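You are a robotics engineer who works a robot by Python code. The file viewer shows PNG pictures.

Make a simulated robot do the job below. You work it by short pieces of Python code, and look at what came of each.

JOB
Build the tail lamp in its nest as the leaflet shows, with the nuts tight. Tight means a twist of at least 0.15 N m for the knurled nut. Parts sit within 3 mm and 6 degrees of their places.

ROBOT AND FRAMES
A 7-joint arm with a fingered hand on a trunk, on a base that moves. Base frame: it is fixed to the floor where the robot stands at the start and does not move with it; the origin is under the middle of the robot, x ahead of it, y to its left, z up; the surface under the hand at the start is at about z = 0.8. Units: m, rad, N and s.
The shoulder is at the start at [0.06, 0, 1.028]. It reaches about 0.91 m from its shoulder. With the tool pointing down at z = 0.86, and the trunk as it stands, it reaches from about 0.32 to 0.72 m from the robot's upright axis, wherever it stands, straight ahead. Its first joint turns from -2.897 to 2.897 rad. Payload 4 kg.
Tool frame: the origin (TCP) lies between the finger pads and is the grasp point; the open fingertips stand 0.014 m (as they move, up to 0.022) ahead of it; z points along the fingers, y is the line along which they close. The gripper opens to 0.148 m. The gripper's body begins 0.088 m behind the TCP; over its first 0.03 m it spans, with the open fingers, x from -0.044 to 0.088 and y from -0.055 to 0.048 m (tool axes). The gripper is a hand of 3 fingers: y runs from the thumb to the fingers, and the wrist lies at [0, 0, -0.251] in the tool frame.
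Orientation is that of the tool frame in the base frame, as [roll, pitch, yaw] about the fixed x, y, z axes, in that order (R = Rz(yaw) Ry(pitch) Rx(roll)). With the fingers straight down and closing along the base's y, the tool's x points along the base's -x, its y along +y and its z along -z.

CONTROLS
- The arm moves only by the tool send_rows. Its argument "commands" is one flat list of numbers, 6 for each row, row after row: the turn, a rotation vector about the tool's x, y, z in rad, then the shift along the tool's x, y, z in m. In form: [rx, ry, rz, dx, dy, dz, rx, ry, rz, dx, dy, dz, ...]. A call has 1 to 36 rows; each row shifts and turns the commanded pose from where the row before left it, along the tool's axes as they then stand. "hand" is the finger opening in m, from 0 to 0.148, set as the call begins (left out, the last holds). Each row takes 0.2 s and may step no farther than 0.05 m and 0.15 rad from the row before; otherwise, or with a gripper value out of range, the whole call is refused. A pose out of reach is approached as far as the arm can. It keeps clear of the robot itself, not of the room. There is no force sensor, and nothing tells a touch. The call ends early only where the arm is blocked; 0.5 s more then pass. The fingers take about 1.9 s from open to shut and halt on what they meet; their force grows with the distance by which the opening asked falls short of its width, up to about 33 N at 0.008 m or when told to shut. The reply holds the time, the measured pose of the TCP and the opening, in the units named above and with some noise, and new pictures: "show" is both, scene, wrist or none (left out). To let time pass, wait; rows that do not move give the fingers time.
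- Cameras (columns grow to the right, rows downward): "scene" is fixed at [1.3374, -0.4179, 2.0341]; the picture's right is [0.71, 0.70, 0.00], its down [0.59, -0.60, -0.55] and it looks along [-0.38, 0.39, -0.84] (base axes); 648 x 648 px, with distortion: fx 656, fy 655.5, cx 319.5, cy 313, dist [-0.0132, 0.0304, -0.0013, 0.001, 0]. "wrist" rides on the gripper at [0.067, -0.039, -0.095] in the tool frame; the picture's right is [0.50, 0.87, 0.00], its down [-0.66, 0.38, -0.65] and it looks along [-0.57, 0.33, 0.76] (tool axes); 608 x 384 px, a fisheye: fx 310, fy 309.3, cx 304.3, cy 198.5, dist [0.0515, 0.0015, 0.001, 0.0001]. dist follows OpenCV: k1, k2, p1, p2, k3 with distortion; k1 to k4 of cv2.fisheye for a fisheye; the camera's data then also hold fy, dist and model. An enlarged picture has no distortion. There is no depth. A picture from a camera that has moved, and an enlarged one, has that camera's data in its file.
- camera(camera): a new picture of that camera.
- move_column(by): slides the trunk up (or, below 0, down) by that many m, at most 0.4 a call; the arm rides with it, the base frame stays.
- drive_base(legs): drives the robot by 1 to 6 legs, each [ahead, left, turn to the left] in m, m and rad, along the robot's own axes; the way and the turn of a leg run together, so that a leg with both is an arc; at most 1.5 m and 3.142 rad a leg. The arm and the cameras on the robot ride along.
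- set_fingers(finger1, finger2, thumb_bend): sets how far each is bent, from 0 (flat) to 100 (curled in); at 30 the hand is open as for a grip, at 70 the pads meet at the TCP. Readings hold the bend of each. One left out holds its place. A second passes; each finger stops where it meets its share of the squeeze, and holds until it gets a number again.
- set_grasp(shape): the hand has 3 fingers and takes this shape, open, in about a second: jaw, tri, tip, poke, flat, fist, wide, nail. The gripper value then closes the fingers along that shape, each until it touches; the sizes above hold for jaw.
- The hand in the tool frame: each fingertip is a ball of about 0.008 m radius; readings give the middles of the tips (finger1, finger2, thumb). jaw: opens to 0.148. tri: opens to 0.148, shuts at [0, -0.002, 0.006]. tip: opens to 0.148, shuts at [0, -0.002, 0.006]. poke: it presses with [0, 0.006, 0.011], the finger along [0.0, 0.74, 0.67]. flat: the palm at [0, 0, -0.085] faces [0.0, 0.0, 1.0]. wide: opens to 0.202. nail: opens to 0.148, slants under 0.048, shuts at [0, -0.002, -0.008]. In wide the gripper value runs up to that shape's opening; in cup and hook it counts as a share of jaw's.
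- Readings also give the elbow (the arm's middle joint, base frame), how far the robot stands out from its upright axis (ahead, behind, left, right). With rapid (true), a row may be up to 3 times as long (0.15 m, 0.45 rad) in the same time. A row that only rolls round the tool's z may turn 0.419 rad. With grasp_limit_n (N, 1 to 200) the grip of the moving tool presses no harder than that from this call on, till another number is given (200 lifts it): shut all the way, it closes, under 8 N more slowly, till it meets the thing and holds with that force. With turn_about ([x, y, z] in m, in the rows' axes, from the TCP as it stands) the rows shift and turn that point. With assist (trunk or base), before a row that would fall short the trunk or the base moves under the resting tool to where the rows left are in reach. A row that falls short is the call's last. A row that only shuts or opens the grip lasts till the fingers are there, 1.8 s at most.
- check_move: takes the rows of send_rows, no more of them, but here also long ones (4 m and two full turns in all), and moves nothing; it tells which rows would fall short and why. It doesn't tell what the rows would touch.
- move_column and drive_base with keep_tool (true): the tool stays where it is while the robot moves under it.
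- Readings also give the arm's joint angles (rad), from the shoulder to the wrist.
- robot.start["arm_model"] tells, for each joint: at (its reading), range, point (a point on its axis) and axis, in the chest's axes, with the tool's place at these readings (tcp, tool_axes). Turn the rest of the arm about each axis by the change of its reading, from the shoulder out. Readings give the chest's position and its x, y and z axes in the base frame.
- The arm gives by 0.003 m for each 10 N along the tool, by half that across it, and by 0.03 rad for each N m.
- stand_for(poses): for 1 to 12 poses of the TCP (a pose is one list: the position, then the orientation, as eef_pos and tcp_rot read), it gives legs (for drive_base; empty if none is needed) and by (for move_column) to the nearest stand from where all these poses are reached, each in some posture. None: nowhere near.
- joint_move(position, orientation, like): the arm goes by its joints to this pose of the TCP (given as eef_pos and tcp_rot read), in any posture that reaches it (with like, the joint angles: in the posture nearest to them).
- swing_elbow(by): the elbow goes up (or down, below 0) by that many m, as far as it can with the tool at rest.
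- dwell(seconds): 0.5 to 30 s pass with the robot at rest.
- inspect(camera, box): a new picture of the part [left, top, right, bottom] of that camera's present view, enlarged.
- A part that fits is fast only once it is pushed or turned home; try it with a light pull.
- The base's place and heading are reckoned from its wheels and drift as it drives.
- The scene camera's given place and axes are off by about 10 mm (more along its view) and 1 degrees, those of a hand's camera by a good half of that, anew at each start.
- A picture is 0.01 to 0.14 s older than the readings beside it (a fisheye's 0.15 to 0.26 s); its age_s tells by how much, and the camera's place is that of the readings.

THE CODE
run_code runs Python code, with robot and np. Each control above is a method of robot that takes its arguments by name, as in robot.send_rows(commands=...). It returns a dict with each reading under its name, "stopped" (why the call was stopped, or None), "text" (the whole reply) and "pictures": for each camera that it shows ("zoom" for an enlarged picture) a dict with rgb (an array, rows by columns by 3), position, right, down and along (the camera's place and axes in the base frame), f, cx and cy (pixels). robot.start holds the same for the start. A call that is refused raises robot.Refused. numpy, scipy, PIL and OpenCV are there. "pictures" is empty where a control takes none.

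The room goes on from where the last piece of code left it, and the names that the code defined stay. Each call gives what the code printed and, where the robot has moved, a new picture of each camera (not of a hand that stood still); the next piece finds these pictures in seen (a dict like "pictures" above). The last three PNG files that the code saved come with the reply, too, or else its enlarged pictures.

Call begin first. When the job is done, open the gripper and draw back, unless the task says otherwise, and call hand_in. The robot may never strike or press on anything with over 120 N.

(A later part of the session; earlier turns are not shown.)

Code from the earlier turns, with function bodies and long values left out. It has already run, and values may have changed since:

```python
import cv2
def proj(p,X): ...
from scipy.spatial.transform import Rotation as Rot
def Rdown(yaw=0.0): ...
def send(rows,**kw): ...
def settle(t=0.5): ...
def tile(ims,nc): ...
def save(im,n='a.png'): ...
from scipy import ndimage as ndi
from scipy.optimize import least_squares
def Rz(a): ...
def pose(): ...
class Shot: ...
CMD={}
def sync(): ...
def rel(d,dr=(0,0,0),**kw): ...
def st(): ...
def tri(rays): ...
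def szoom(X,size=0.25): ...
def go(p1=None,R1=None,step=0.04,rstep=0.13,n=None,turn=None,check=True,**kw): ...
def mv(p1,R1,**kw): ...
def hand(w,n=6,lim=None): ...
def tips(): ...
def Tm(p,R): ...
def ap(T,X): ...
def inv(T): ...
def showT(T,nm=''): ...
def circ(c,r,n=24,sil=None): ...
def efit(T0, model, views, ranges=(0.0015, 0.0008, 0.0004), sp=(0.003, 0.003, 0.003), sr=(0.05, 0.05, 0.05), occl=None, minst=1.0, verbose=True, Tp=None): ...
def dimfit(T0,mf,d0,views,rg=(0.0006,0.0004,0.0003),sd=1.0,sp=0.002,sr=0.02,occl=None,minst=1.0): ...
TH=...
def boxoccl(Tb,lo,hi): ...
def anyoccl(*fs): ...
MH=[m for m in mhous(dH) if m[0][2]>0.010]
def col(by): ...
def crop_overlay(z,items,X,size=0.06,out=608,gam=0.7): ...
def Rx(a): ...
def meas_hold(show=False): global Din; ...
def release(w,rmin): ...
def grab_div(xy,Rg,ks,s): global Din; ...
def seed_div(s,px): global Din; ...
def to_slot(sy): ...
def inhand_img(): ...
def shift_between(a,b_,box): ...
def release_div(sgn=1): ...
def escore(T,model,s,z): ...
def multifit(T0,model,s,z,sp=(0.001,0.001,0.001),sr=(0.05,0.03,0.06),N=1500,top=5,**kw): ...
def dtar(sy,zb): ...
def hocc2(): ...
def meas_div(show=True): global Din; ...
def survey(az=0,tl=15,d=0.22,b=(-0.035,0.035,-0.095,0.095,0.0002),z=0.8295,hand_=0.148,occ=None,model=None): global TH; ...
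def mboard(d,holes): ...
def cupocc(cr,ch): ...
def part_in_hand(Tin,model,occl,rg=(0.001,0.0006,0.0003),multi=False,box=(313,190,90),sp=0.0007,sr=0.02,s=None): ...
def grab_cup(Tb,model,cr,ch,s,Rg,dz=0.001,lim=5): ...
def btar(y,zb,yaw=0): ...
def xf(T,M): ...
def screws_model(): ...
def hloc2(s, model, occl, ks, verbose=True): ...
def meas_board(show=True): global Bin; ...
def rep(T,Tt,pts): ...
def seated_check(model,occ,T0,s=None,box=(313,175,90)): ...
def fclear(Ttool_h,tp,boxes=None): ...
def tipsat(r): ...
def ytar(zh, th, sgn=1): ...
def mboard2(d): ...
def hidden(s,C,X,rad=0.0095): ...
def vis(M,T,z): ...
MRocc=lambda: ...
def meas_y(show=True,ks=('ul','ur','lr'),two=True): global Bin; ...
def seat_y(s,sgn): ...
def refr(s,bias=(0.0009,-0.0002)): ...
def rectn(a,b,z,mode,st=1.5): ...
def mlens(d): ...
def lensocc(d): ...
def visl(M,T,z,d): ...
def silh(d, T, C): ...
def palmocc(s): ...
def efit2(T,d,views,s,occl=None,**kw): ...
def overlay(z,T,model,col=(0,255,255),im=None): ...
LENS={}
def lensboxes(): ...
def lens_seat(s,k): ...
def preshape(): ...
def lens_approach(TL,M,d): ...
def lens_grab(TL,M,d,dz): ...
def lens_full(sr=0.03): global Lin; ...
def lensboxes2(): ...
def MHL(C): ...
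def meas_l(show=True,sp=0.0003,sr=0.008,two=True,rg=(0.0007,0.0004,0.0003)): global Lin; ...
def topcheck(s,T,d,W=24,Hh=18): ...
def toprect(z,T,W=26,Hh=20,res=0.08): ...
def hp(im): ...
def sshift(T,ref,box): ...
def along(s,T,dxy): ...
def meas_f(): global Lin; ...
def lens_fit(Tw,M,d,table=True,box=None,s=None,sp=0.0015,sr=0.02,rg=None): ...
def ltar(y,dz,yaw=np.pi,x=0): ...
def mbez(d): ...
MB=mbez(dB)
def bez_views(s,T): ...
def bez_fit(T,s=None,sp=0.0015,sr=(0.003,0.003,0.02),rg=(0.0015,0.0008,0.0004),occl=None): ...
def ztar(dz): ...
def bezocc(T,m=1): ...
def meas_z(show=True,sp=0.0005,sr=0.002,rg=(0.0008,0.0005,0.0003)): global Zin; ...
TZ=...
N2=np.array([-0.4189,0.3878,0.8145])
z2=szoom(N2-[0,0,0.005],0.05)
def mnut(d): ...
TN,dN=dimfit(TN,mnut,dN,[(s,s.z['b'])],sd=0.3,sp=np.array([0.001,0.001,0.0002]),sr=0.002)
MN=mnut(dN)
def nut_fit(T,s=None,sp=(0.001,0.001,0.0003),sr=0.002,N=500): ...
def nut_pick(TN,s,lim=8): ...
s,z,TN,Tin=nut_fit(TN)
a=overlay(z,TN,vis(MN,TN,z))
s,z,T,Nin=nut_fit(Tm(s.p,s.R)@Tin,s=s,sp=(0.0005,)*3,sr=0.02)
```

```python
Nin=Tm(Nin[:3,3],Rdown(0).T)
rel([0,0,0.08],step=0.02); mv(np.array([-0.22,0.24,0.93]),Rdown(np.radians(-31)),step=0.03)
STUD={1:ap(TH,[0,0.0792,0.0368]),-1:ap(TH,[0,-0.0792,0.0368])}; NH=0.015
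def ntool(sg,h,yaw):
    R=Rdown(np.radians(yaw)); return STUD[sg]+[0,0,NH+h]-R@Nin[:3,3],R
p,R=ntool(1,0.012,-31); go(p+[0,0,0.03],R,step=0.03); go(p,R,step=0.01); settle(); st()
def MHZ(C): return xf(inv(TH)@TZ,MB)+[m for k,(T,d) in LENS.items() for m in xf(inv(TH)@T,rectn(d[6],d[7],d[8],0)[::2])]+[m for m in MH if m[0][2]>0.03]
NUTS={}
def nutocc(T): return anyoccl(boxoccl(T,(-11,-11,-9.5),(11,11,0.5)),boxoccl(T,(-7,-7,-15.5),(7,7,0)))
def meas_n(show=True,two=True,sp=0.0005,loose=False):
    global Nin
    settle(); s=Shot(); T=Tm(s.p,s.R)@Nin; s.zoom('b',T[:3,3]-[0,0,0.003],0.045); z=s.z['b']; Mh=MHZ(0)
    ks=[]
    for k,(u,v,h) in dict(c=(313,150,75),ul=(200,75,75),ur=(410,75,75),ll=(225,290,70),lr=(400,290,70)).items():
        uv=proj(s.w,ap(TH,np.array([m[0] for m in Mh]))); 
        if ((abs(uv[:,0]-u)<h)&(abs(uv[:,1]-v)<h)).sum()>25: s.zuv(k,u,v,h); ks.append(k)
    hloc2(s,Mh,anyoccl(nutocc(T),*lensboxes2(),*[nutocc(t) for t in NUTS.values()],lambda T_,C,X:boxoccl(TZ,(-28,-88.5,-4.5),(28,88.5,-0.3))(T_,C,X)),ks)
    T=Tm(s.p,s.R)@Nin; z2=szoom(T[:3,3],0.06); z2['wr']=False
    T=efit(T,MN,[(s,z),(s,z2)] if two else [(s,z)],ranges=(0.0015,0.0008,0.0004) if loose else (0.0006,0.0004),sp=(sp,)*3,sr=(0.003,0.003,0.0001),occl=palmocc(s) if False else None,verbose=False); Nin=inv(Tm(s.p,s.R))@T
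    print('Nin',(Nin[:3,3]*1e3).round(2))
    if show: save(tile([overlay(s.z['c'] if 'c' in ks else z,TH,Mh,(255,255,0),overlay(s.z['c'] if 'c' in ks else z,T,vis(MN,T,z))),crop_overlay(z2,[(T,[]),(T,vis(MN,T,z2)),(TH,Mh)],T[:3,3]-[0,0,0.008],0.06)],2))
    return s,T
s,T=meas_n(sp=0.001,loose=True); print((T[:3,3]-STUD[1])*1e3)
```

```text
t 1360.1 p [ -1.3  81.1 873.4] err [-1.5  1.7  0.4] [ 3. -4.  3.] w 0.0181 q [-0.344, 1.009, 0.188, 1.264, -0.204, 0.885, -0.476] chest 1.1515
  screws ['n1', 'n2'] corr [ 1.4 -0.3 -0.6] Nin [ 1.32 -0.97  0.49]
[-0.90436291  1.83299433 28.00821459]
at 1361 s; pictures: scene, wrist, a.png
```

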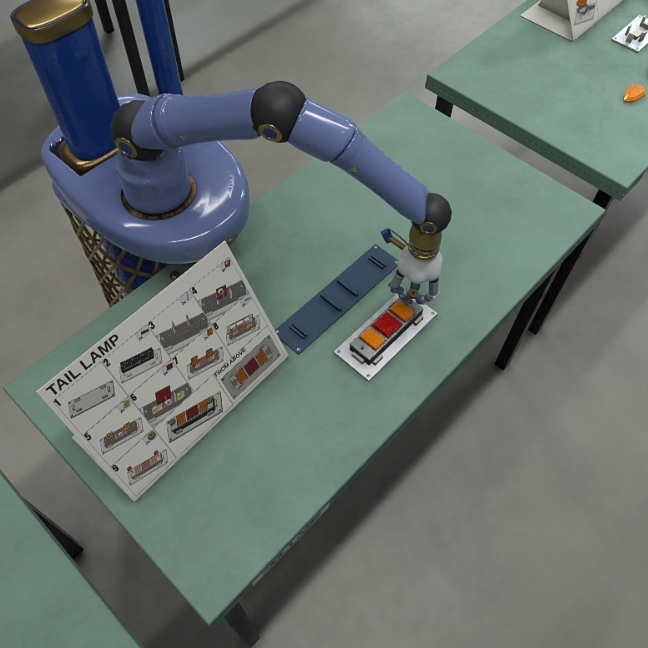

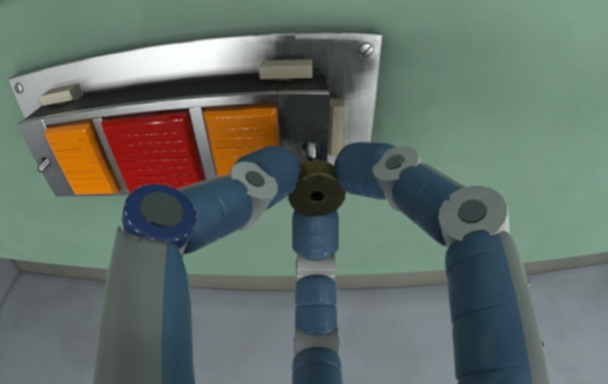

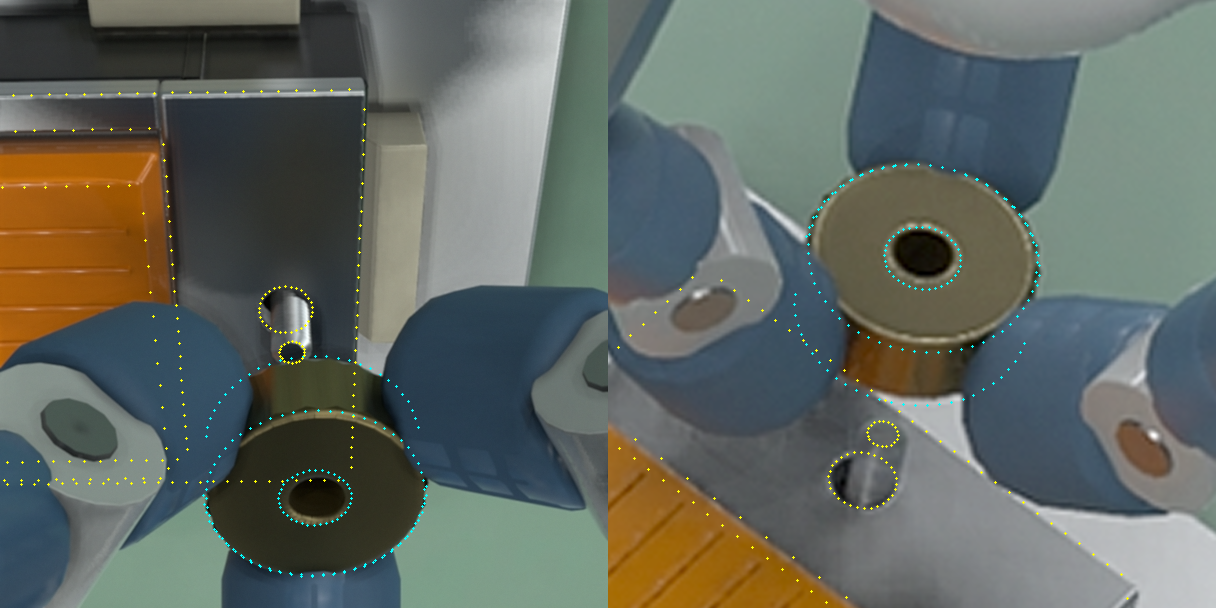

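```python
def bore(z,X,R=0.0046,zz=None):
    # centre of the dark bore near the 3D point X, found in a level rectified patch
    res=0.00004; n=int(R*1.35/res); xs=(np.arange(-n,n+1))*res; Xg,Yg=np.meshgrid(xs,xs); P=np.stack([X[0]+Xg.ravel(),X[1]+Yg.ravel(),np.full(Xg.size,X[2])],1)
    m=proj(z,P).reshape(len(xs),len(xs),2).astype(np.float32); g=cv2.GaussianBlur(cv2.remap(z['rgb'],m[...,0],m[...,1],cv2.INTER_CUBIC).astype(np.float32).sum(2),(0,0),2)
    c=np.array([n,n],float)
    for it in range(4):
        pts=[]
        for a in np.arange(48)*np.pi/24:
            rr=np.arange(0.0017,0.0041,res)/res if it<2 else np.arange(0.0025,0.0035,res)/res; u=np.array([np.cos(a),np.sin(a)]); q=c+rr[:,None]*u; pr=np.log(ndi.map_coordinates(g,[q[:,1],q[:,0]],order=1)+15); pts.append(q[np.gradient(pr).argmax()])
        pts=np.array(pts); f=least_squares(lambda x:np.hypot(*(pts-x[:2]).T)-x[2],np.r_[c,0.003/res],loss='cauchy',f_scale=2); c=f.x[:2]
    return np.array([X[0]+(c[0]-n)*res,X[1]+(c[1]-n)*res,X[2]]),f.x[2]*res,np.median(abs(f.fun))*res
def nut_tri(s,T,z2=None):
    z=s.z['b']; z2=z2 or szoom(T[:3,3],0.06); X=T[:3,3]-[0,0,0.00065]
    for it in range(2):
        B=[bore(q,X) for q in (z,z2)]; X,e=tri([(q['position'],(b[0]-q['position'])/np.linalg.norm(b[0]-q['position'])) for q,b in zip((z,z2),B)])
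    print('  tri miss %.2f'%(e*1e3),[(round(b[1]*1e3,2),round(b[2]*1e3,2)) for b in B],end=' '); return X+[0,0,0.00065]
X=nut_tri(s,T); print((X-STUD[1])*1e3, ap(inv(Tm(s.p,s.R)),X)*1e3)
L=[ap(inv(Tm(s.p,s.R)),X)]
p,R=ntool(1,0.006,-151); go(p+[0,-0.001,0.004],R,turn=np.radians(-120)); 
s,T=meas_n(sp=0.0005); X=nut_tri(s,T); print((X-STUD[1])*1e3, ap(inv(Tm(s.p,s.R)),X)*1e3); L.append(ap(inv(Tm(s.p,s.R)),X)); st()
```

```text
  tri miss 0.03 [(np.float64(2.76), np.float64(0.02)), (np.float64(2.64), np.float64(0.12))] [-1.10682589  2.08294979 28.94318933] [ 1.6191995  -0.85687602 -0.44802622]
  screws ['n2', 'n3'] corr [ 0.7 -0.5 -0.3] Nin [ 1.23 -1.42  0.26]
  tri miss 0.05 [(np.float64(2.82), np.float64(0.04)), (np.float64(2.74), np.float64(0.05))] [-0.41071918  0.04574549 25.8165701 ] [ 1.17994374 -1.44228485 -0.59065203]
t 1366.2 p [ -1.4  77.7 869.7] err [-0.2  1.4 -0.1] [2. 3. 6.] w 0.018 q [-0.602, 1.021, -0.269, 1.267, 0.298, 0.894, 1.309] chest 1.1515
at 1366 s; pictures: scene, wrist, a.png
```

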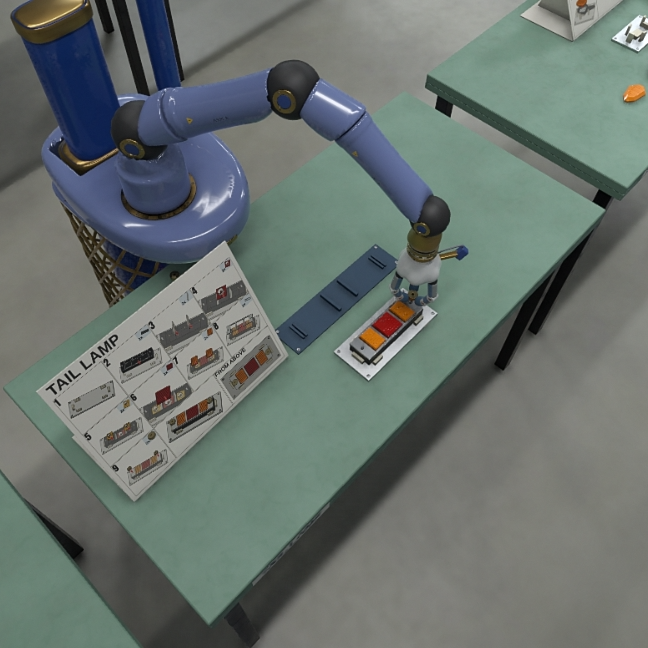

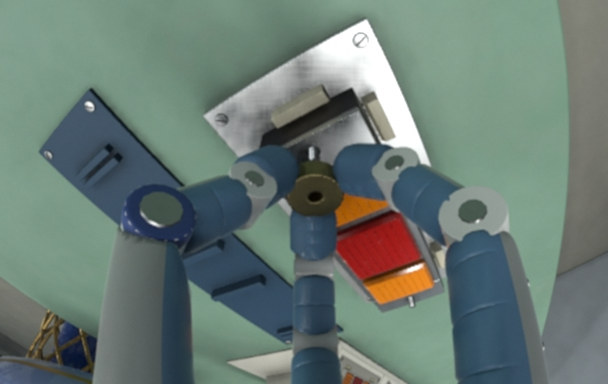

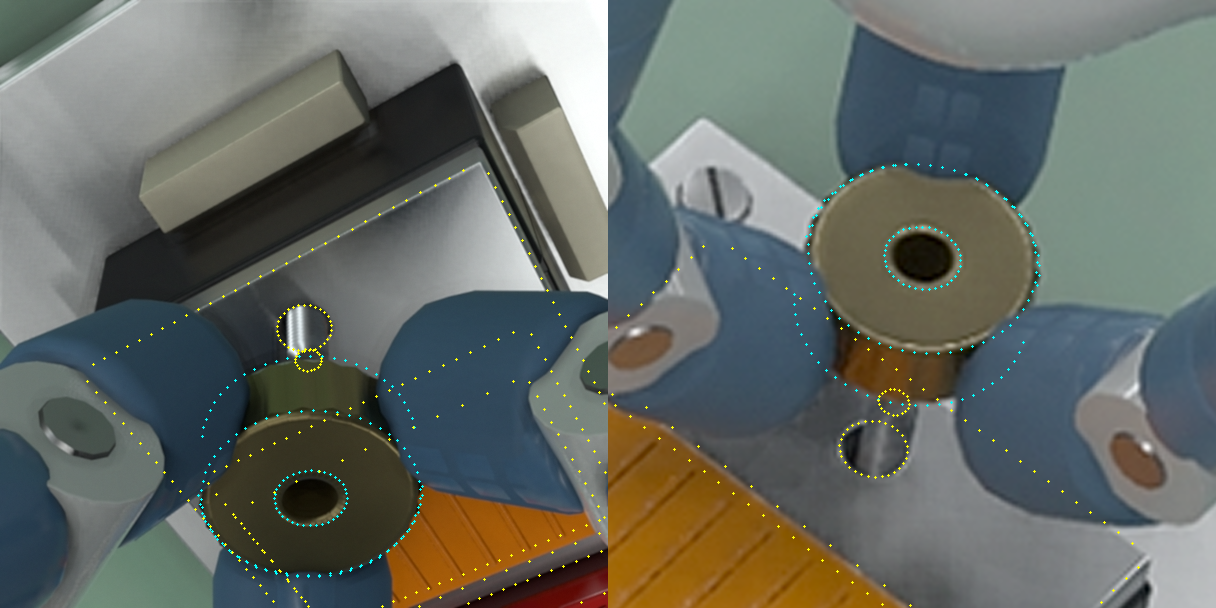

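```python
Nin=Tm([0.0014,-0.0012,-0.0005],Nin[:3,:3])
def meas_t(show=True):
    global Nin
    s,T=meas_n(show=False,two=False,sp=0.0003); z2=szoom(T[:3,3],0.06); X=nut_tri(s,T,z2); T=Tm(X,T[:3,:3]); Nin=inv(Tm(s.p,s.R))@T; print('Nin',(Nin[:3,3]*1e3).round(2),'to stud',((X-STUD[SG]-[0,0,NH])*1e3).round(2))
    if show: save(tile([overlay(s.z['c'] if 'c' in s.z else s.z['b'],TH,MHZ(0),(255,255,0)),crop_overlay(z2,[(T,[]),(T,circ((0,0,0),3.65,24)),(TH,MHZ(0))],T[:3,3]-[0,0,0.008],0.06)],2))
    return s,T
SG=1
col(-0.005); p,R=ntool(1,0.0035,-31); go(p+[0,-0.001,0.003],R,turn=np.radians(120)); go(p+[0,-0.001,0],R)
def nut_servo(h,tol=0.0003,it=8):
    P=[]
    for i in range(it):
        s,T=meas_t(); e=T[:3,3]-STUD[SG]-[0,0,NH+h]
        if np.abs(e[:2]).max()<tol and abs(e[2])<0.0012: return s,T,True
        if i==it-1: break
        P.append(CMD['p']-e); p=np.mean(P[-3:],0); go(p+[0,0,0.003]); go(p)
    return s,T,False
s,T,ok=nut_servo(0.0035); print(ok); st()
```

```text
screws ['n2'] corr [ 0.4 -0.3 -0.3] Nin [ 1.34 -1.15 -0.42]
  tri miss 0.10 [(np.float64(2.81), np.float64(0.03)), (np.float64(2.72), np.float64(0.05))] Nin [ 1.03 -1.72 -0.37] to stud [0.53 0.12 2.48]
  screws ['n2'] corr [1.2 0.3 0.3] Nin [ 1.17 -1.7   0.12]
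  tri miss 0.08 [(np.float64(2.8), np.float64(0.04)), (np.float64(2.71), np.float64(0.05))] Nin [ 1.06 -1.72 -0.43] to stud [ 0.36 -0.12  3.55]
  screws ['n2'] corr [ 1.2 -0.7  0.1] Nin [ 1.26 -1.74  0.03]
  tri miss 0.09 [(np.float64(2.79), np.float64(0.03)), (np.float64(2.71), np.float64(0.05))] Nin [ 1.06 -1.72 -0.4 ] to stud [0.32 0.07 3.51]
  screws ['n1', 'n2'] corr [ 1.6 -0.2  0.7] Nin [ 1.17 -1.52  0.16]
  tri miss 0.08 [(np.float64(2.78), np.float64(0.04)), (np.float64(2.71), np.float64(0.04))] Nin [ 1.02 -1.43 -0.34] to stud [0.4  0.33 4.2 ]
  screws ['n2'] corr [ 0.2 -0.5  0.2] Nin [ 1.1  -1.48  0.28]
  tri miss 0.06 [(np.float64(2.78), np.float64(0.04)), (np.float64(2.7), np.float64(0.04))] Nin [ 0.98 -1.42 -0.27] to stud [-0.   -0.14  3.43]
True
t 1380.8 p [  0.7  80.2 861.8] err [ 0.5  2.3 -1.2] [1. 2. 0.] w 0.0177 q [-0.349, 1.026, 0.175, 1.253, -0.194, 0.88, -0.482] chest 1.1488
at 1381 s; pictures: scene, wrist, a.png
```

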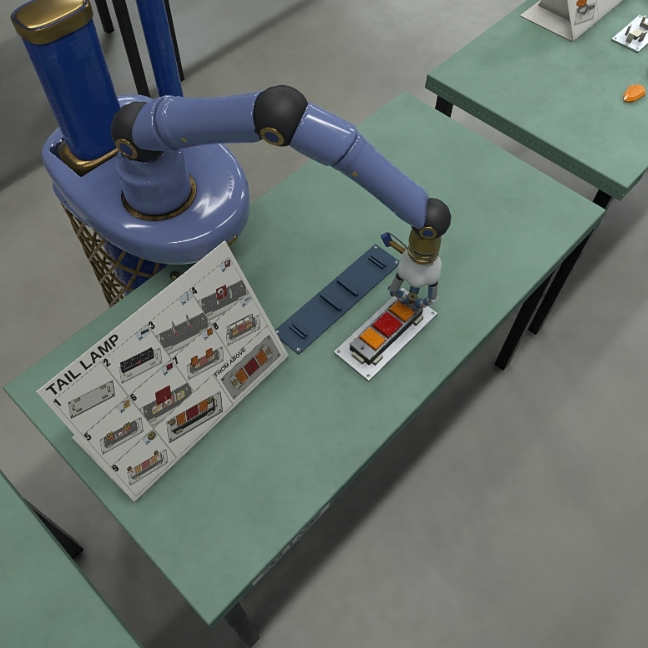

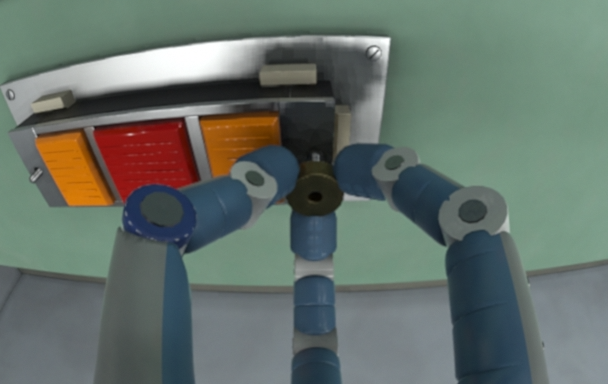

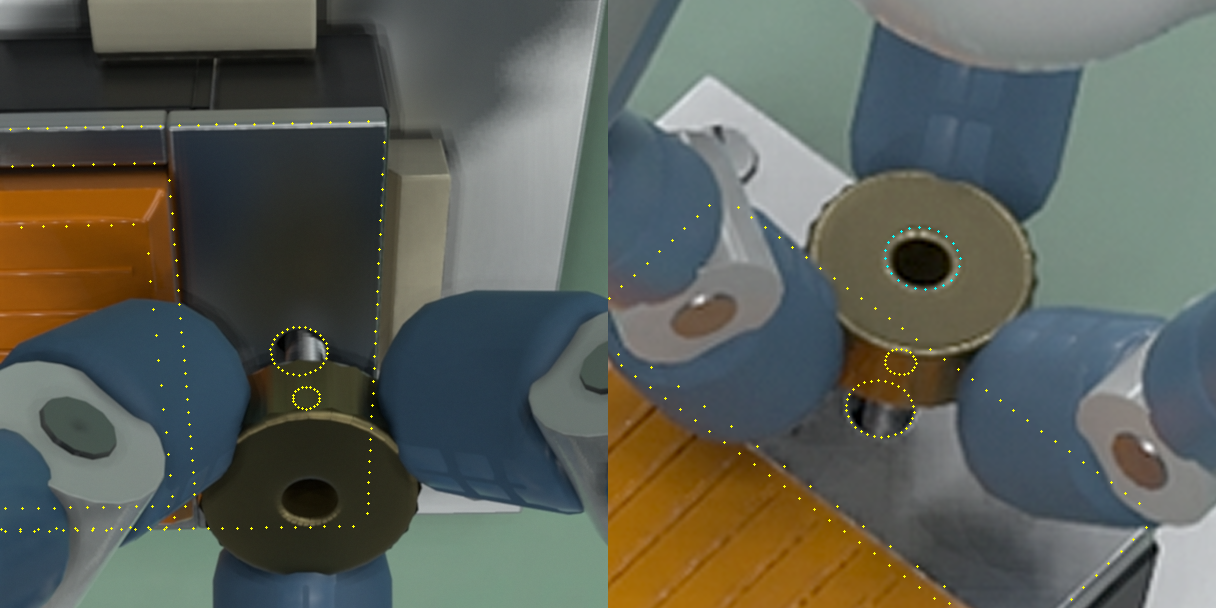

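```python
for dz in [0.002,0.0015,0.0015,0.0015]:
    col(-dz); s,T=meas_t(); print('    hand z %.2f'%(s.p[2]*1e3),'cmd %.2f'%(CMD['p'][2]*1e3))
st(); tips()
```

```text
screws ['n2'] corr [ 1.2 -0.4 -0.1] Nin [ 1.02 -1.36  0.35]
  tri miss 0.07 [(np.float64(2.8), np.float64(0.02)), (np.float64(2.69), np.float64(0.05))] Nin [ 1.31 -1.55 -0.44] to stud [-0.27  0.05  1.26]
    hand z 860.10 cmd 861.04
  screws ['n2'] corr [ 0.7  0.4 -0.3] Nin [ 1.16 -1.44 -0.1 ]
  tri miss 0.09 [(np.float64(2.78), np.float64(0.04)), (np.float64(2.7), np.float64(0.05))] Nin [ 0.9  -1.27 -0.45] to stud [-0.64  0.45 -0.09]
    hand z 858.75 cmd 859.54
  screws ['n2'] corr [ 0.8 -0.   0. ] Nin [ 0.97 -1.34  0.18]
  tri miss 0.08 [(np.float64(2.77), np.float64(0.04)), (np.float64(2.68), np.float64(0.09))] Nin [ 0.89 -1.27 -0.37] to stud [-0.44  0.57 -1.58]
    hand z 857.33 cmd 858.04
  screws ['n2'] corr [ 1.2 -0.8 -0.5] Nin [ 1.1  -1.22 -0.08]
  tri miss 0.06 [(np.float64(2.79), np.float64(0.03)), (np.float64(2.74), np.float64(0.06))] Nin [ 0.92 -1.54 -0.25] to stud [-0.37  0.46 -2.57]
    hand z 856.47 cmd 856.54
t 1387.1 p [ -0.4  81.  857.1] err [-0.7  3.1  0.6] [-0.  3.  0.] w 0.0176 q [-0.353, 1.026, 0.171, 1.251, -0.188, 0.88, -0.483] chest 1.1426
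w 0.0176 [66.0, 66.0, 65.0] r [15.8 15.  17.2] z [5.8 6.1 6.9]
at 1387 s; pictures: scene, wrist, a.png
```

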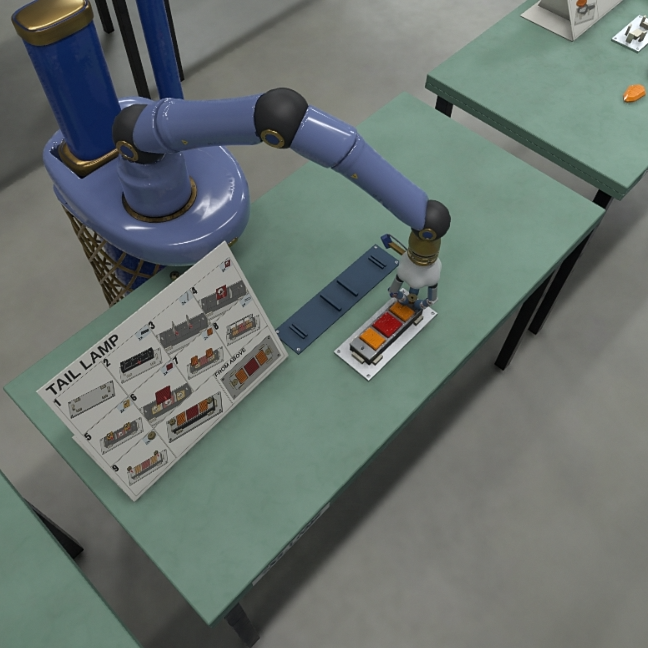

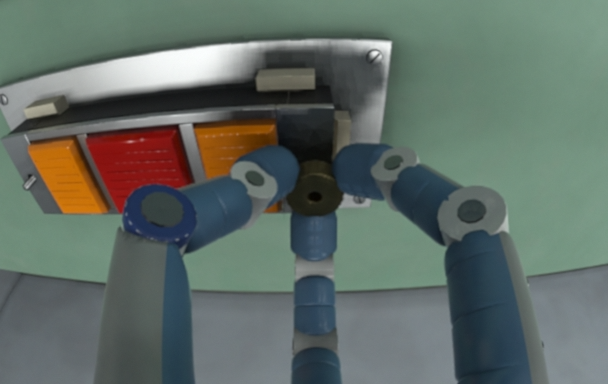

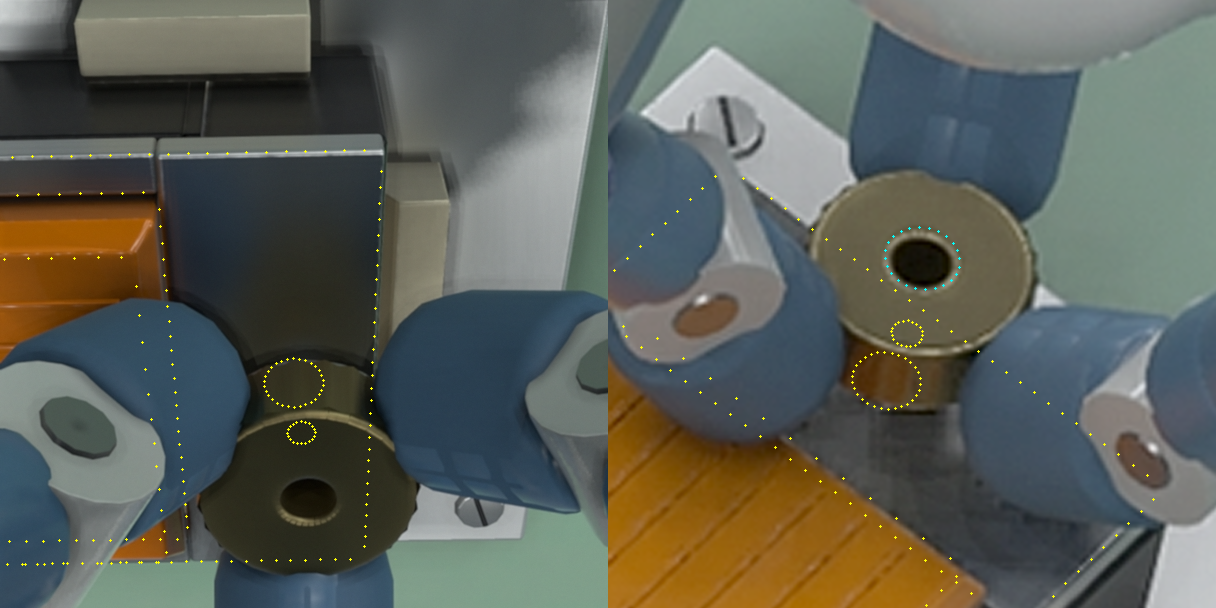

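```python
for dz in [0.001,0.001]:
    col(-dz); s,T=meas_t(); print('    hand z %.2f'%(s.p[2]*1e3),'cmd %.2f'%(CMD['p'][2]*1e3))
st(); tips()
```

```text
screws ['n2'] corr [ 1.2 -0.8 -0.5] Nin [ 1.01 -1.36  0.19]
  tri miss 0.05 [(np.float64(2.79), np.float64(0.03)), (np.float64(2.71), np.float64(0.06))] Nin [ 0.84 -1.32 -0.26] to stud [-0.38  0.27 -2.71]
    hand z 856.32 cmd 855.54
  screws ['n2'] corr [ 1.  -0.7 -0.6] Nin [ 0.95 -1.29  0.25]
  tri miss 0.05 [(np.float64(2.79), np.float64(0.03)), (np.float64(2.7), np.float64(0.04))] Nin [ 0.87 -1.27 -0.26] to stud [-0.38  0.35 -2.85]
    hand z 856.18 cmd 854.54
t 1390.3 p [ -0.6  80.7 856.8] err [-0.9  2.8  2.3] [-3.  2.  0.] w 0.0176 q [-0.354, 1.023, 0.171, 1.251, -0.19, 0.887, -0.482] chest 1.1389
w 0.0176 [66.0, 66.0, 65.0] r [15.8 15.  17.5] z [5.8 6.1 5.1]
at 1390 s; pictures: scene, wrist, a.png
```

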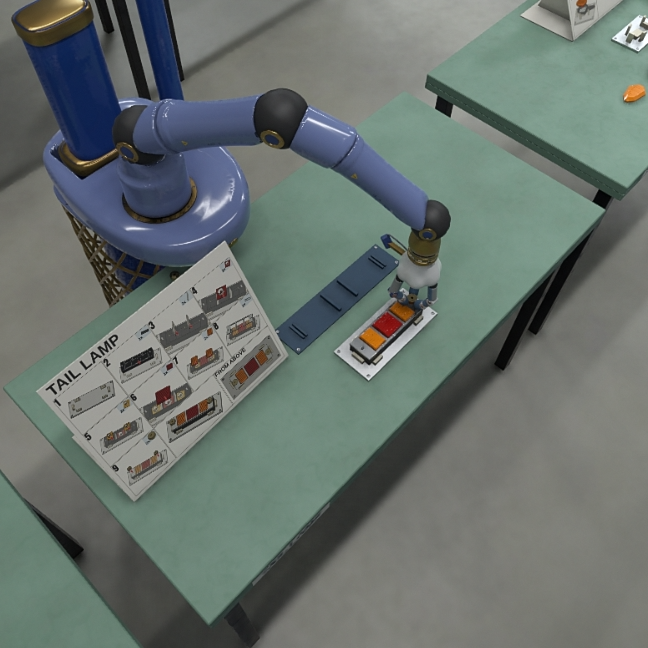

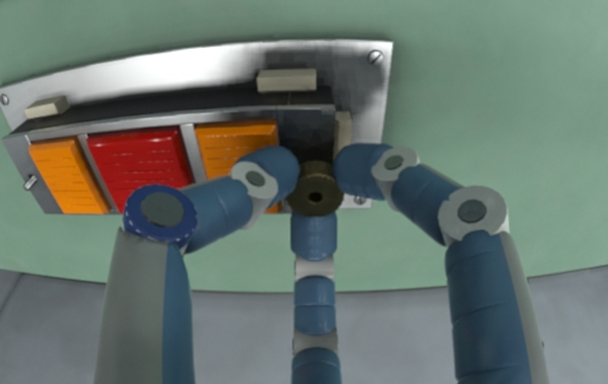

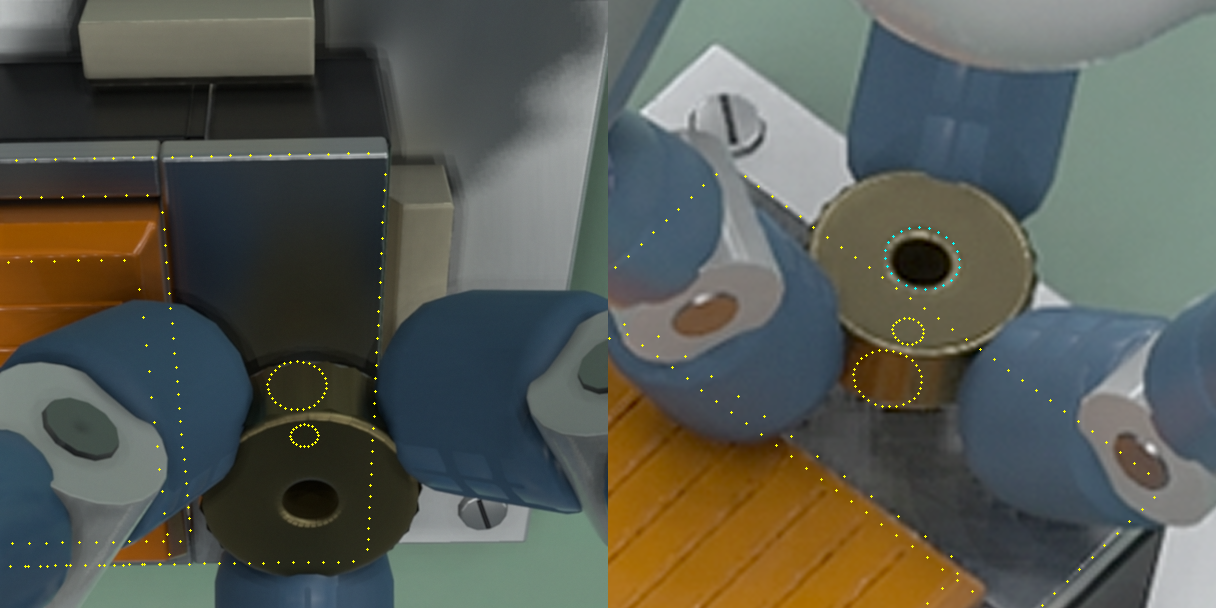

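```python
def twist(deg,dz=0,off=None,rs=0.14,**kw):
    off=Nin[:3,3]*[1,1,0] if off is None else np.array(off); p0,R0=CMD['p'].copy(),CMD['R'].copy(); c=p0+R0@off; a=np.radians(deg); n=int(np.ceil(abs(a)/rs)); rows=[]; pp,Rp=p0,R0
    for k in range(1,n+1):
        R=Rz(a*k/n)@R0; p=c-R@off+[0,0,dz*k/n]; rows.append(list(Rot.from_matrix(Rp.T@R).as_rotvec())+list(Rp.T@(p-pp))); pp,Rp=p,R
    for i in range(0,len(rows),36):
        tx=robot.check_move(commands=[float(x) for row in rows[i:i+36] for x in row])['text']
        if not tx.startswith('every'): raise RuntimeError(tx)
        r=send(rows[i:i+36],**kw)
        if r['stopped']: sync(); return r
    CMD['p'],CMD['R']=pp,Rp; return r
col(0.0012); twist(120); st(); tips()
twist(-120); st(); s,T=meas_t(show=False)
twist(-120); st(); s,T=meas_t()
```

```text
t 1394.1 p [ -4.   79.7 855.8] err [-1.6  1.5  0.1] [-1. -1. -1.] w 0.0169 q [-0.117, 1.098, 0.6, 1.274, -0.661, 0.965, -2.307] chest 1.1389
w 0.0169 [66.0, 66.0, 65.0] r [15.8 15.  16. ] z [5.8 6.1 5.8]
t 1397.6 p [ -0.3  80.7 855.7] err [-0.6  2.8 -0. ] [ 1. -1.  2.] w 0.018 q [-0.354, 1.021, 0.168, 1.257, -0.187, 0.876, -0.485] chest 1.1388
  screws ['n2'] corr [ 0.6 -0.8 -0.1] Nin [ 0.9  -1.45  0.4 ]
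  tri miss 0.14 [(np.float64(2.81), np.float64(0.03)), (np.float64(2.72), np.float64(0.05))] Nin [ 0.46 -1.11  0.25] to stud [-0.04  0.36 -4.23]
t 1402.0 p [ -1.7  78.9 855.1] err [-1.1  2.8 -0.6] [-1. -0. -0.] w 0.0164 q [-0.614, 1.03, -0.286, 1.265, 0.319, 0.89, 1.306] chest 1.1389
  screws ['n2', 'n3'] corr [ 0.4 -1.3 -0.2] Nin [ 0.86 -1.39  0.32]
  tri miss 0.18 [(np.float64(2.7), np.float64(0.07)), (np.float64(2.72), np.float64(0.02))] Nin [ 1.89 -1.3  -0.12] to stud [ 0.14  0.76 -3.81]
at 1403 s; pictures: scene, wrist, a.png
```

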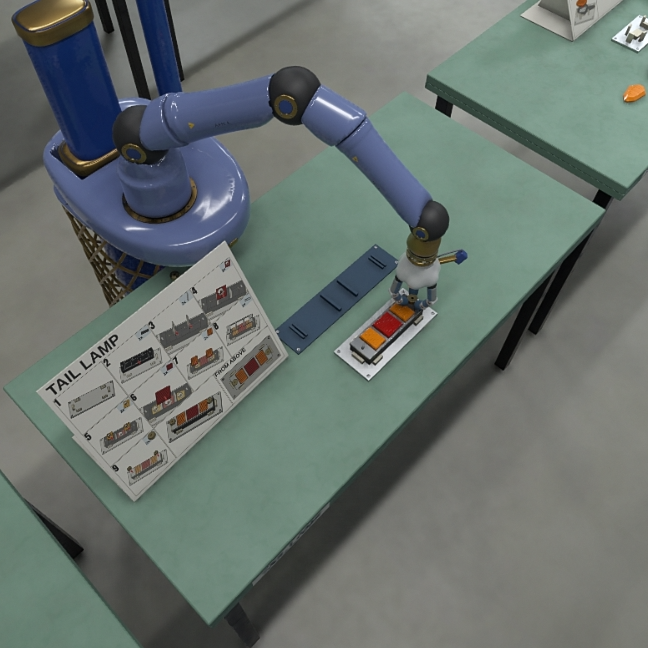

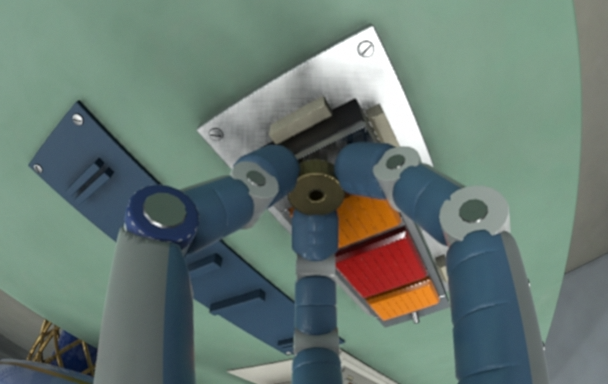

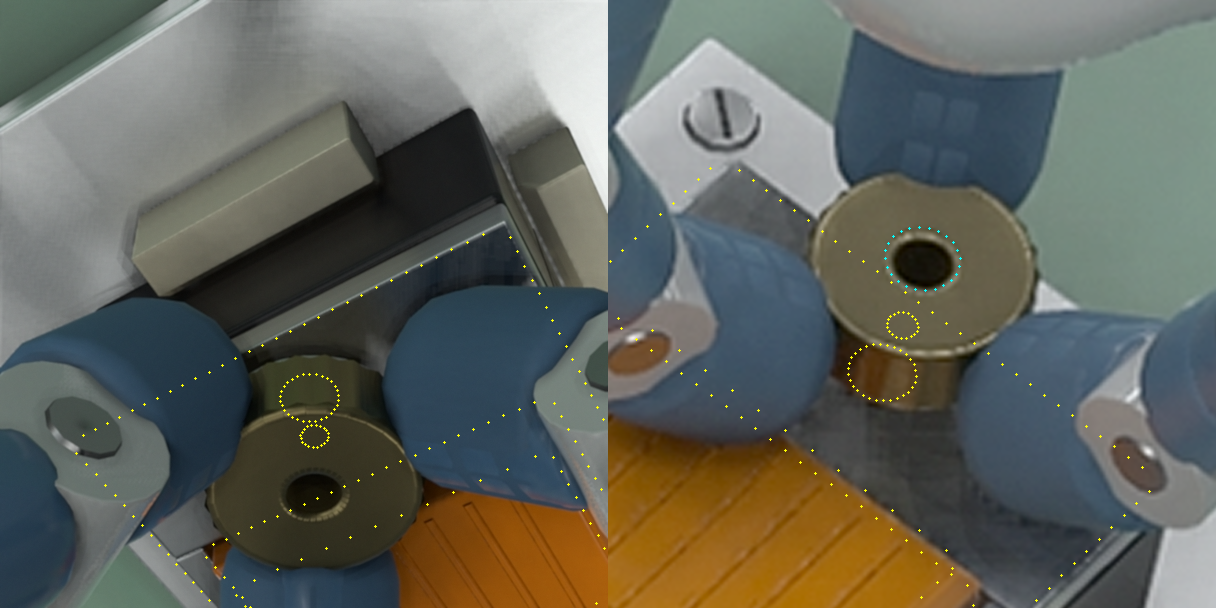

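```python
twist(-95,dz=-0.0008); st(); tips()
release(0.032,22)
rel([0,0,0.003]); twist(215,off=[0,0,0],rs=0.4); st()
Nin=Tm(ap(inv(Tm(*pose())),STUD[1]+[0,0,NH-0.0045]),Nin[:3,:3]); s,T=meas_t()
```

```text
t 1405.8 p [ -2.8  80.9 854.4] err [-1.3  1.6 -0.5] [ 1. -4.  1.] w 0.0172 q [-0.798, 1.107, -0.614, 1.267, 0.674, 0.97, 2.773] chest 1.1389
w 0.0172 [65.0, 67.0, 65.0] r [17.2 14.3 15.9] z [5.9 6.5 5.4]
w 0.0334 [62.0, 61.0, 61.0] r [23.8 24.5 23.9] z [4.5 6.3 5.7]
t 1411.1 p [ -3.1  83.3 856.9] err [-1.6  4.  -1. ] [ 2. -4.  2.] w 0.0325 q [-0.346, 1.016, 0.192, 1.267, -0.215, 0.874, -0.463] chest 1.1388
  screws ['n3'] corr [-0.1  0.4  0.4] Nin [-4.3  -2.54  1.99]
  tri miss 0.04 [(np.float64(2.82), np.float64(0.03)), (np.float64(2.73), np.float64(0.06))] Nin [-3.34 -1.71  2.28] to stud [-0.04  0.28 -4.79]
at 1412 s; pictures: scene, wrist, a.png
```

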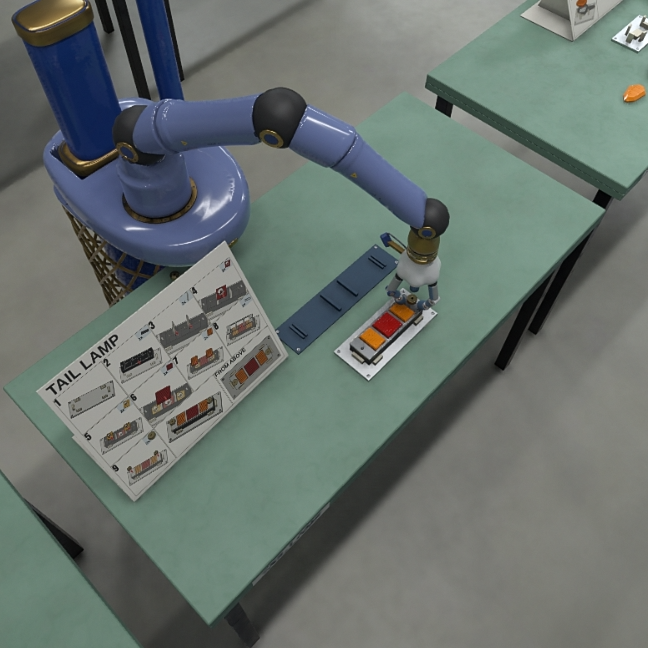

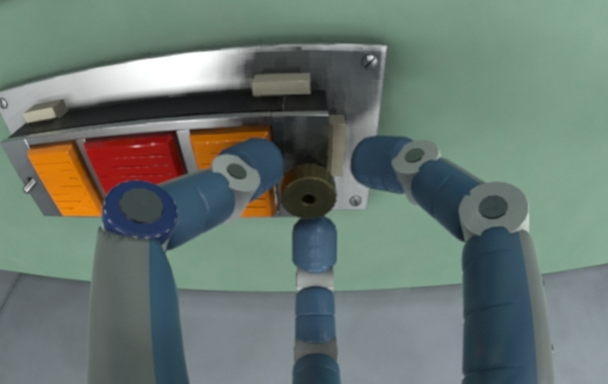

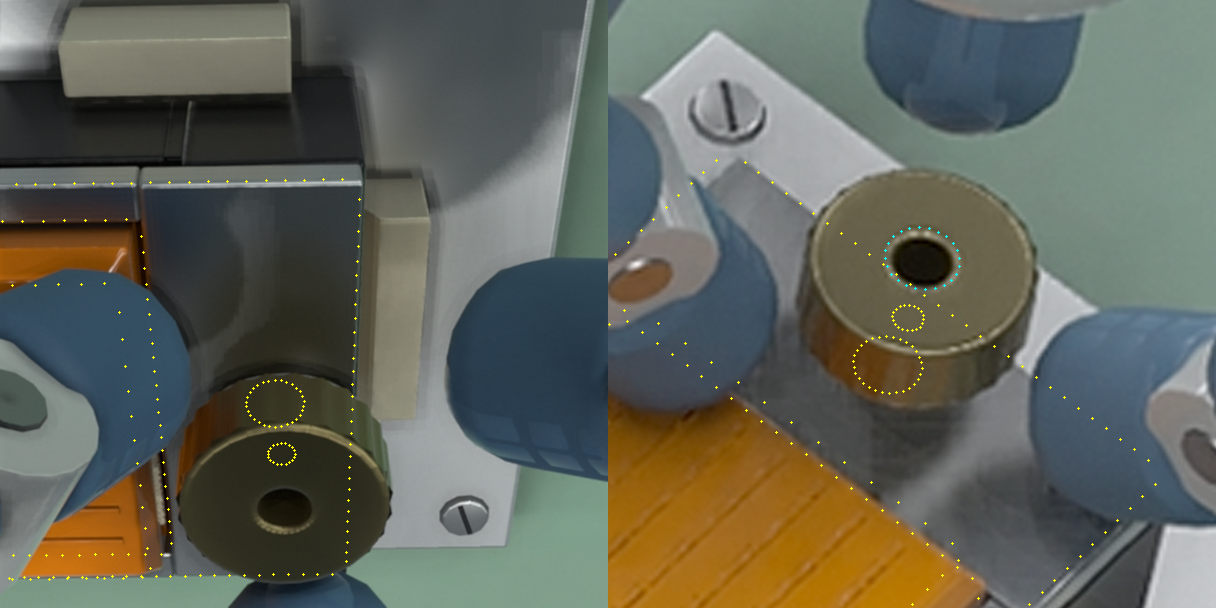

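```python
HZ=[]
def nut_center(hz,it=3):
    global Nin
    for i in range(it):
        s,T=meas_t(); e=np.r_[T[:2,3],TH[2,3]+hz+0.006]-s.p
        if np.abs(e[:2]).max()<0.0006 and abs(e[2])<0.0005: break
        rel(e); Nin=Tm(s.R.T@(T[:3,3]-s.p-e),Nin[:3,:3])
    else: s,T=meas_t()
    print('NUT top %.2f'%((T[2,3]-TH[2,3])*1e3),'tips z %.2f'%((s.p[2]-0.006-TH[2,3])*1e3)); HZ.append((T[2,3]-TH[2,3])*1e3); return s,T
def stroke(pre=135,tot=350,lim=8,dz=-0.0007,w=0.034):
    global Nin
    off=Nin[:3,3]*[1,1,0]; twist(pre,off=off); hand(0.0,6,lim=lim)
    for k in range(2): twist(-tot/2,dz=dz/2,off=off); st()
    tips(); release(w,22); twist(tot-pre,dz=-dz,off=off); Nin=Tm(Nin[:3,3]+[0,0,0.0006],Nin[:3,:3])
hand(0.036,4); s,T=nut_center(0.0438)
stroke(); s,T=nut_center(0.0435); print(HZ)
```

```text
w 0.0364 [60.0, 60.0, 60.0] r [26.2 26.5 25. ] z [6.7 6.1 5.7]
  screws ['n3'] corr [-0.1  0.4  0.4] Nin [-3.33 -1.74  2.86]
  tri miss 0.08 [(np.float64(2.8), np.float64(0.05)), (np.float64(2.72), np.float64(0.05))] Nin [-3.36 -1.69  2.3 ] to stud [-0.03  0.29 -4.84]
  screws ['n3'] corr [ 0.5  0.6 -0.2] Nin [-0.29 -0.22  3.25]
  tri miss 0.08 [(np.float64(2.82), np.float64(0.04)), (np.float64(2.73), np.float64(0.06))] Nin [-0.36 -0.16  2.67] to stud [-0.06  0.29 -4.85]
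NUT top 46.95 tips z 43.62
w 0.0196 [66.0, 65.0, 65.0] r [15.3 16.8 15.4] z [4.4 5.8 5. ]
t 1426.5 p [ -0.6  79.5 857.5] err [-1.4  3.4 -0.6] [ 7. -0. -2.] w 0.0182 q [-0.428, 1.009, 0.033, 1.262, -0.028, 0.869, 0.115] chest 1.1389
t 1431.2 p [ -0.5  78.3 857.1] err [-1.2  2.9 -0.7] [4. 6. 4.] w 0.0182 q [-0.778, 1.103, -0.6, 1.257, 0.658, 0.981, 2.775] chest 1.1388
w 0.0182 [66.0, 65.0, 65.0] r [15.1 16.4 15.5] z [5.9 5.2 5.3]
w 0.0345 [61.0, 61.0, 60.0] r [23.9 25.  25.5] z [6.2 5.6 4.8]
  screws ['n3'] corr [ 0.6 -0.3 -0. ] Nin [-0.11 -0.21  3.49]
  tri miss 0.11 [(np.float64(2.81), np.float64(0.04)), (np.float64(2.75), np.float64(0.04))] Nin [-0.15 -0.18  3.77] to stud [-0.03  0.3  -5.55]
  screws ['n3'] corr [ 0.3  0.8 -0.3] Nin [0.2  0.33 3.69]
  tri miss 0.08 [(np.float64(2.82), np.float64(0.04)), (np.float64(2.74), np.float64(0.04))] Nin [0.16 0.42 3.16] to stud [ 0.04  0.21 -5.35]
NUT top 46.45 tips z 43.61
[np.float64(46.95070122818168), np.float64(46.44926427523577)]
at 1441 s; pictures: scene, wrist, a.png
```

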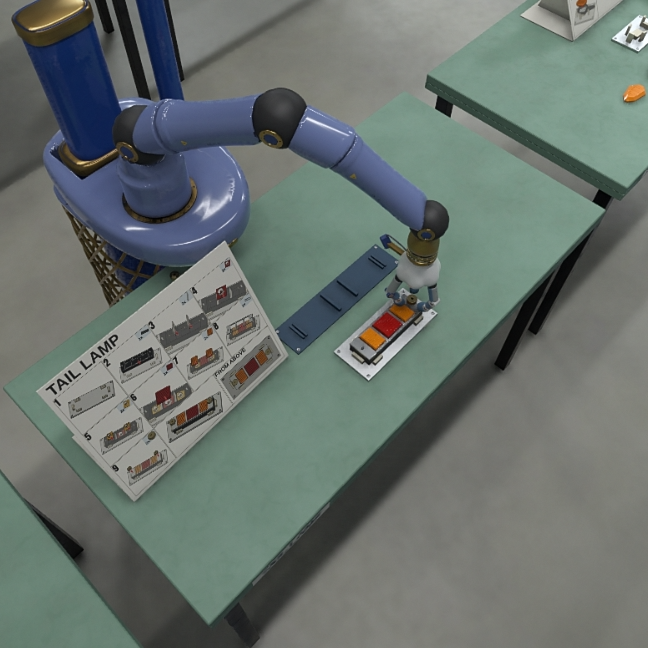

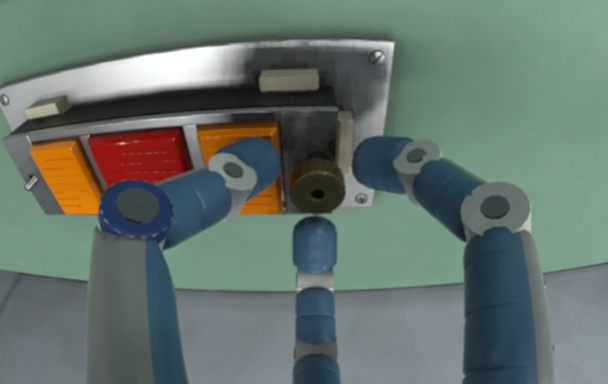

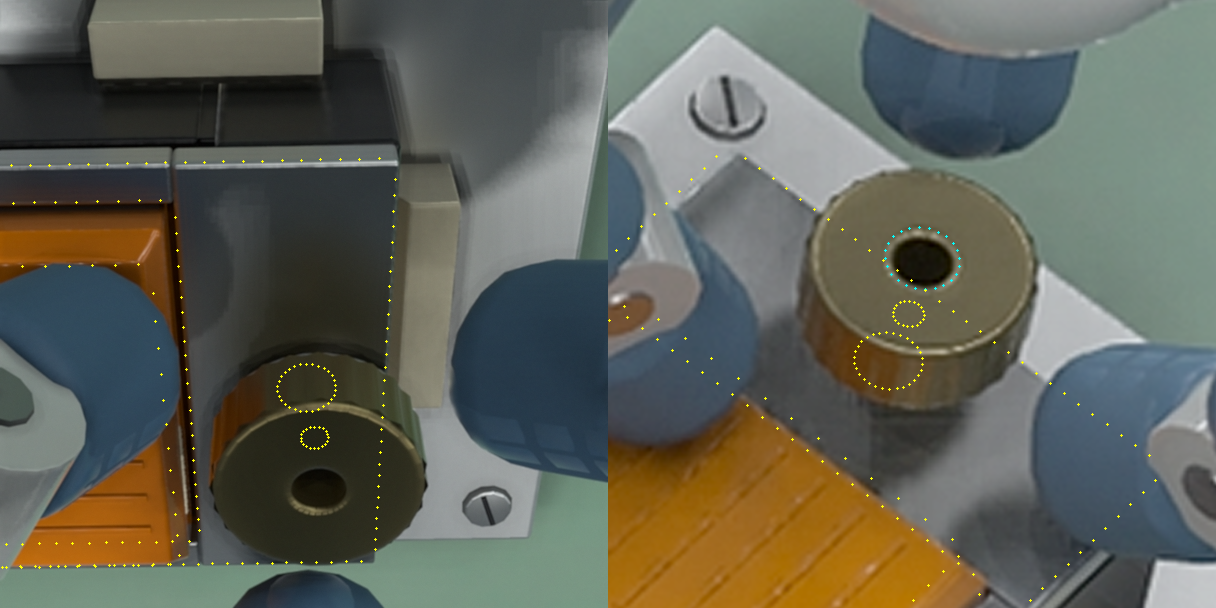

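```python
for i in range(2):
    stroke(); s,T=nut_center(0.0434,it=2)
print(np.round(HZ,2))
```

```text
w 0.0166 [65.0, 65.0, 66.0] r [16.3 17.  14.1] z [4.9 6.6 6.8]
t 1452.0 p [ -1.4  79.5 856.1] err [-1.7  3.5 -1.5] [2. 6. 0.] w 0.0172 q [-0.438, 1.011, 0.021, 1.258, -0.019, 0.874, 0.112] chest 1.139
t 1456.8 p [  0.   78.3 856.7] err [-1.   1.7 -0.6] [ 8. -1.  6.] w 0.0171 q [-0.784, 1.101, -0.604, 1.264, 0.668, 0.97, 2.765] chest 1.1391
w 0.0171 [66.0, 65.0, 66.0] r [16.1 17.1 14.7] z [5.2 5.1 6. ]
w 0.0339 [61.0, 61.0, 61.0] r [24.7 25.4 25.2] z [6.5 5.7 5.9]
  screws ['n3'] corr [0.2 0.2 1. ] Nin [0.32 0.86 3.91]
  tri miss 0.01 [(np.float64(2.81), np.float64(0.04)), (np.float64(2.73), np.float64(0.04))] Nin [0.16 1.1  3.9 ] to stud [ 0.13  0.94 -6.09]
  screws ['n3'] corr [-0.  -1.2 -0.3] Nin [ 0.03 -0.01  3.93]
  tri miss 0.25 [(np.float64(2.82), np.float64(0.03)), (np.float64(2.74), np.float64(0.07))] Nin [0.19 0.35 4.  ] to stud [ 0.08  0.75 -6.16]
NUT top 45.64 tips z 43.64
w 0.0173 [66.0, 65.0, 66.0] r [15.9 16.8 13.5] z [4.9 5.5 5.7]
t 1477.4 p [ -1.5  79.9 857.6] err [-2.2  2.9  0.2] [ 1. -2.  7.] w 0.0181 q [-0.433, 1.007, 0.031, 1.267, -0.037, 0.867, 0.117] chest 1.139
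t 1482.1 p [  0.   79.8 857.5] err [-1.3  2.2  0.4] [ 4. -1.  7.] w 0.0179 q [-0.784, 1.101, -0.599, 1.258, 0.656, 0.974, 2.773] chest 1.139
w 0.0179 [66.0, 66.0, 65.0] r [15.5 15.8 15.4] z [5.3 5.5 4.7]
w 0.0334 [61.0, 61.0, 61.0] r [24.4 25.2 24.5] z [6.8 6.1 5.9]
  screws ['n3'] corr [-0.5  0.2 -0.1] Nin [-0.2  -0.25  4.58]
  tri miss 0.16 [(np.float64(2.83), np.float64(0.04)), (np.float64(2.77), np.float64(0.06))] Nin [-1.31 -0.75  4.72] to stud [ 0.66  0.33 -7.38]
OFF [-2.4  3.7 -0.6] [ 4. -5.  3.] None
  screws ['n3'] corr [ 0.4 -0.2  0. ] Nin [ 0.1  -0.06  5.26]
  tri miss 0.17 [(np.float64(2.84), np.float64(0.03)), (np.float64(2.74), np.float64(0.04))] Nin [0.12 0.06 5.28] to stud [ 0.67  0.33 -7.34]
NUT top 44.46 tips z 43.74
[46.95 46.45 45.64 44.46]
at 1492 s; pictures: scene, wrist, a.png
```

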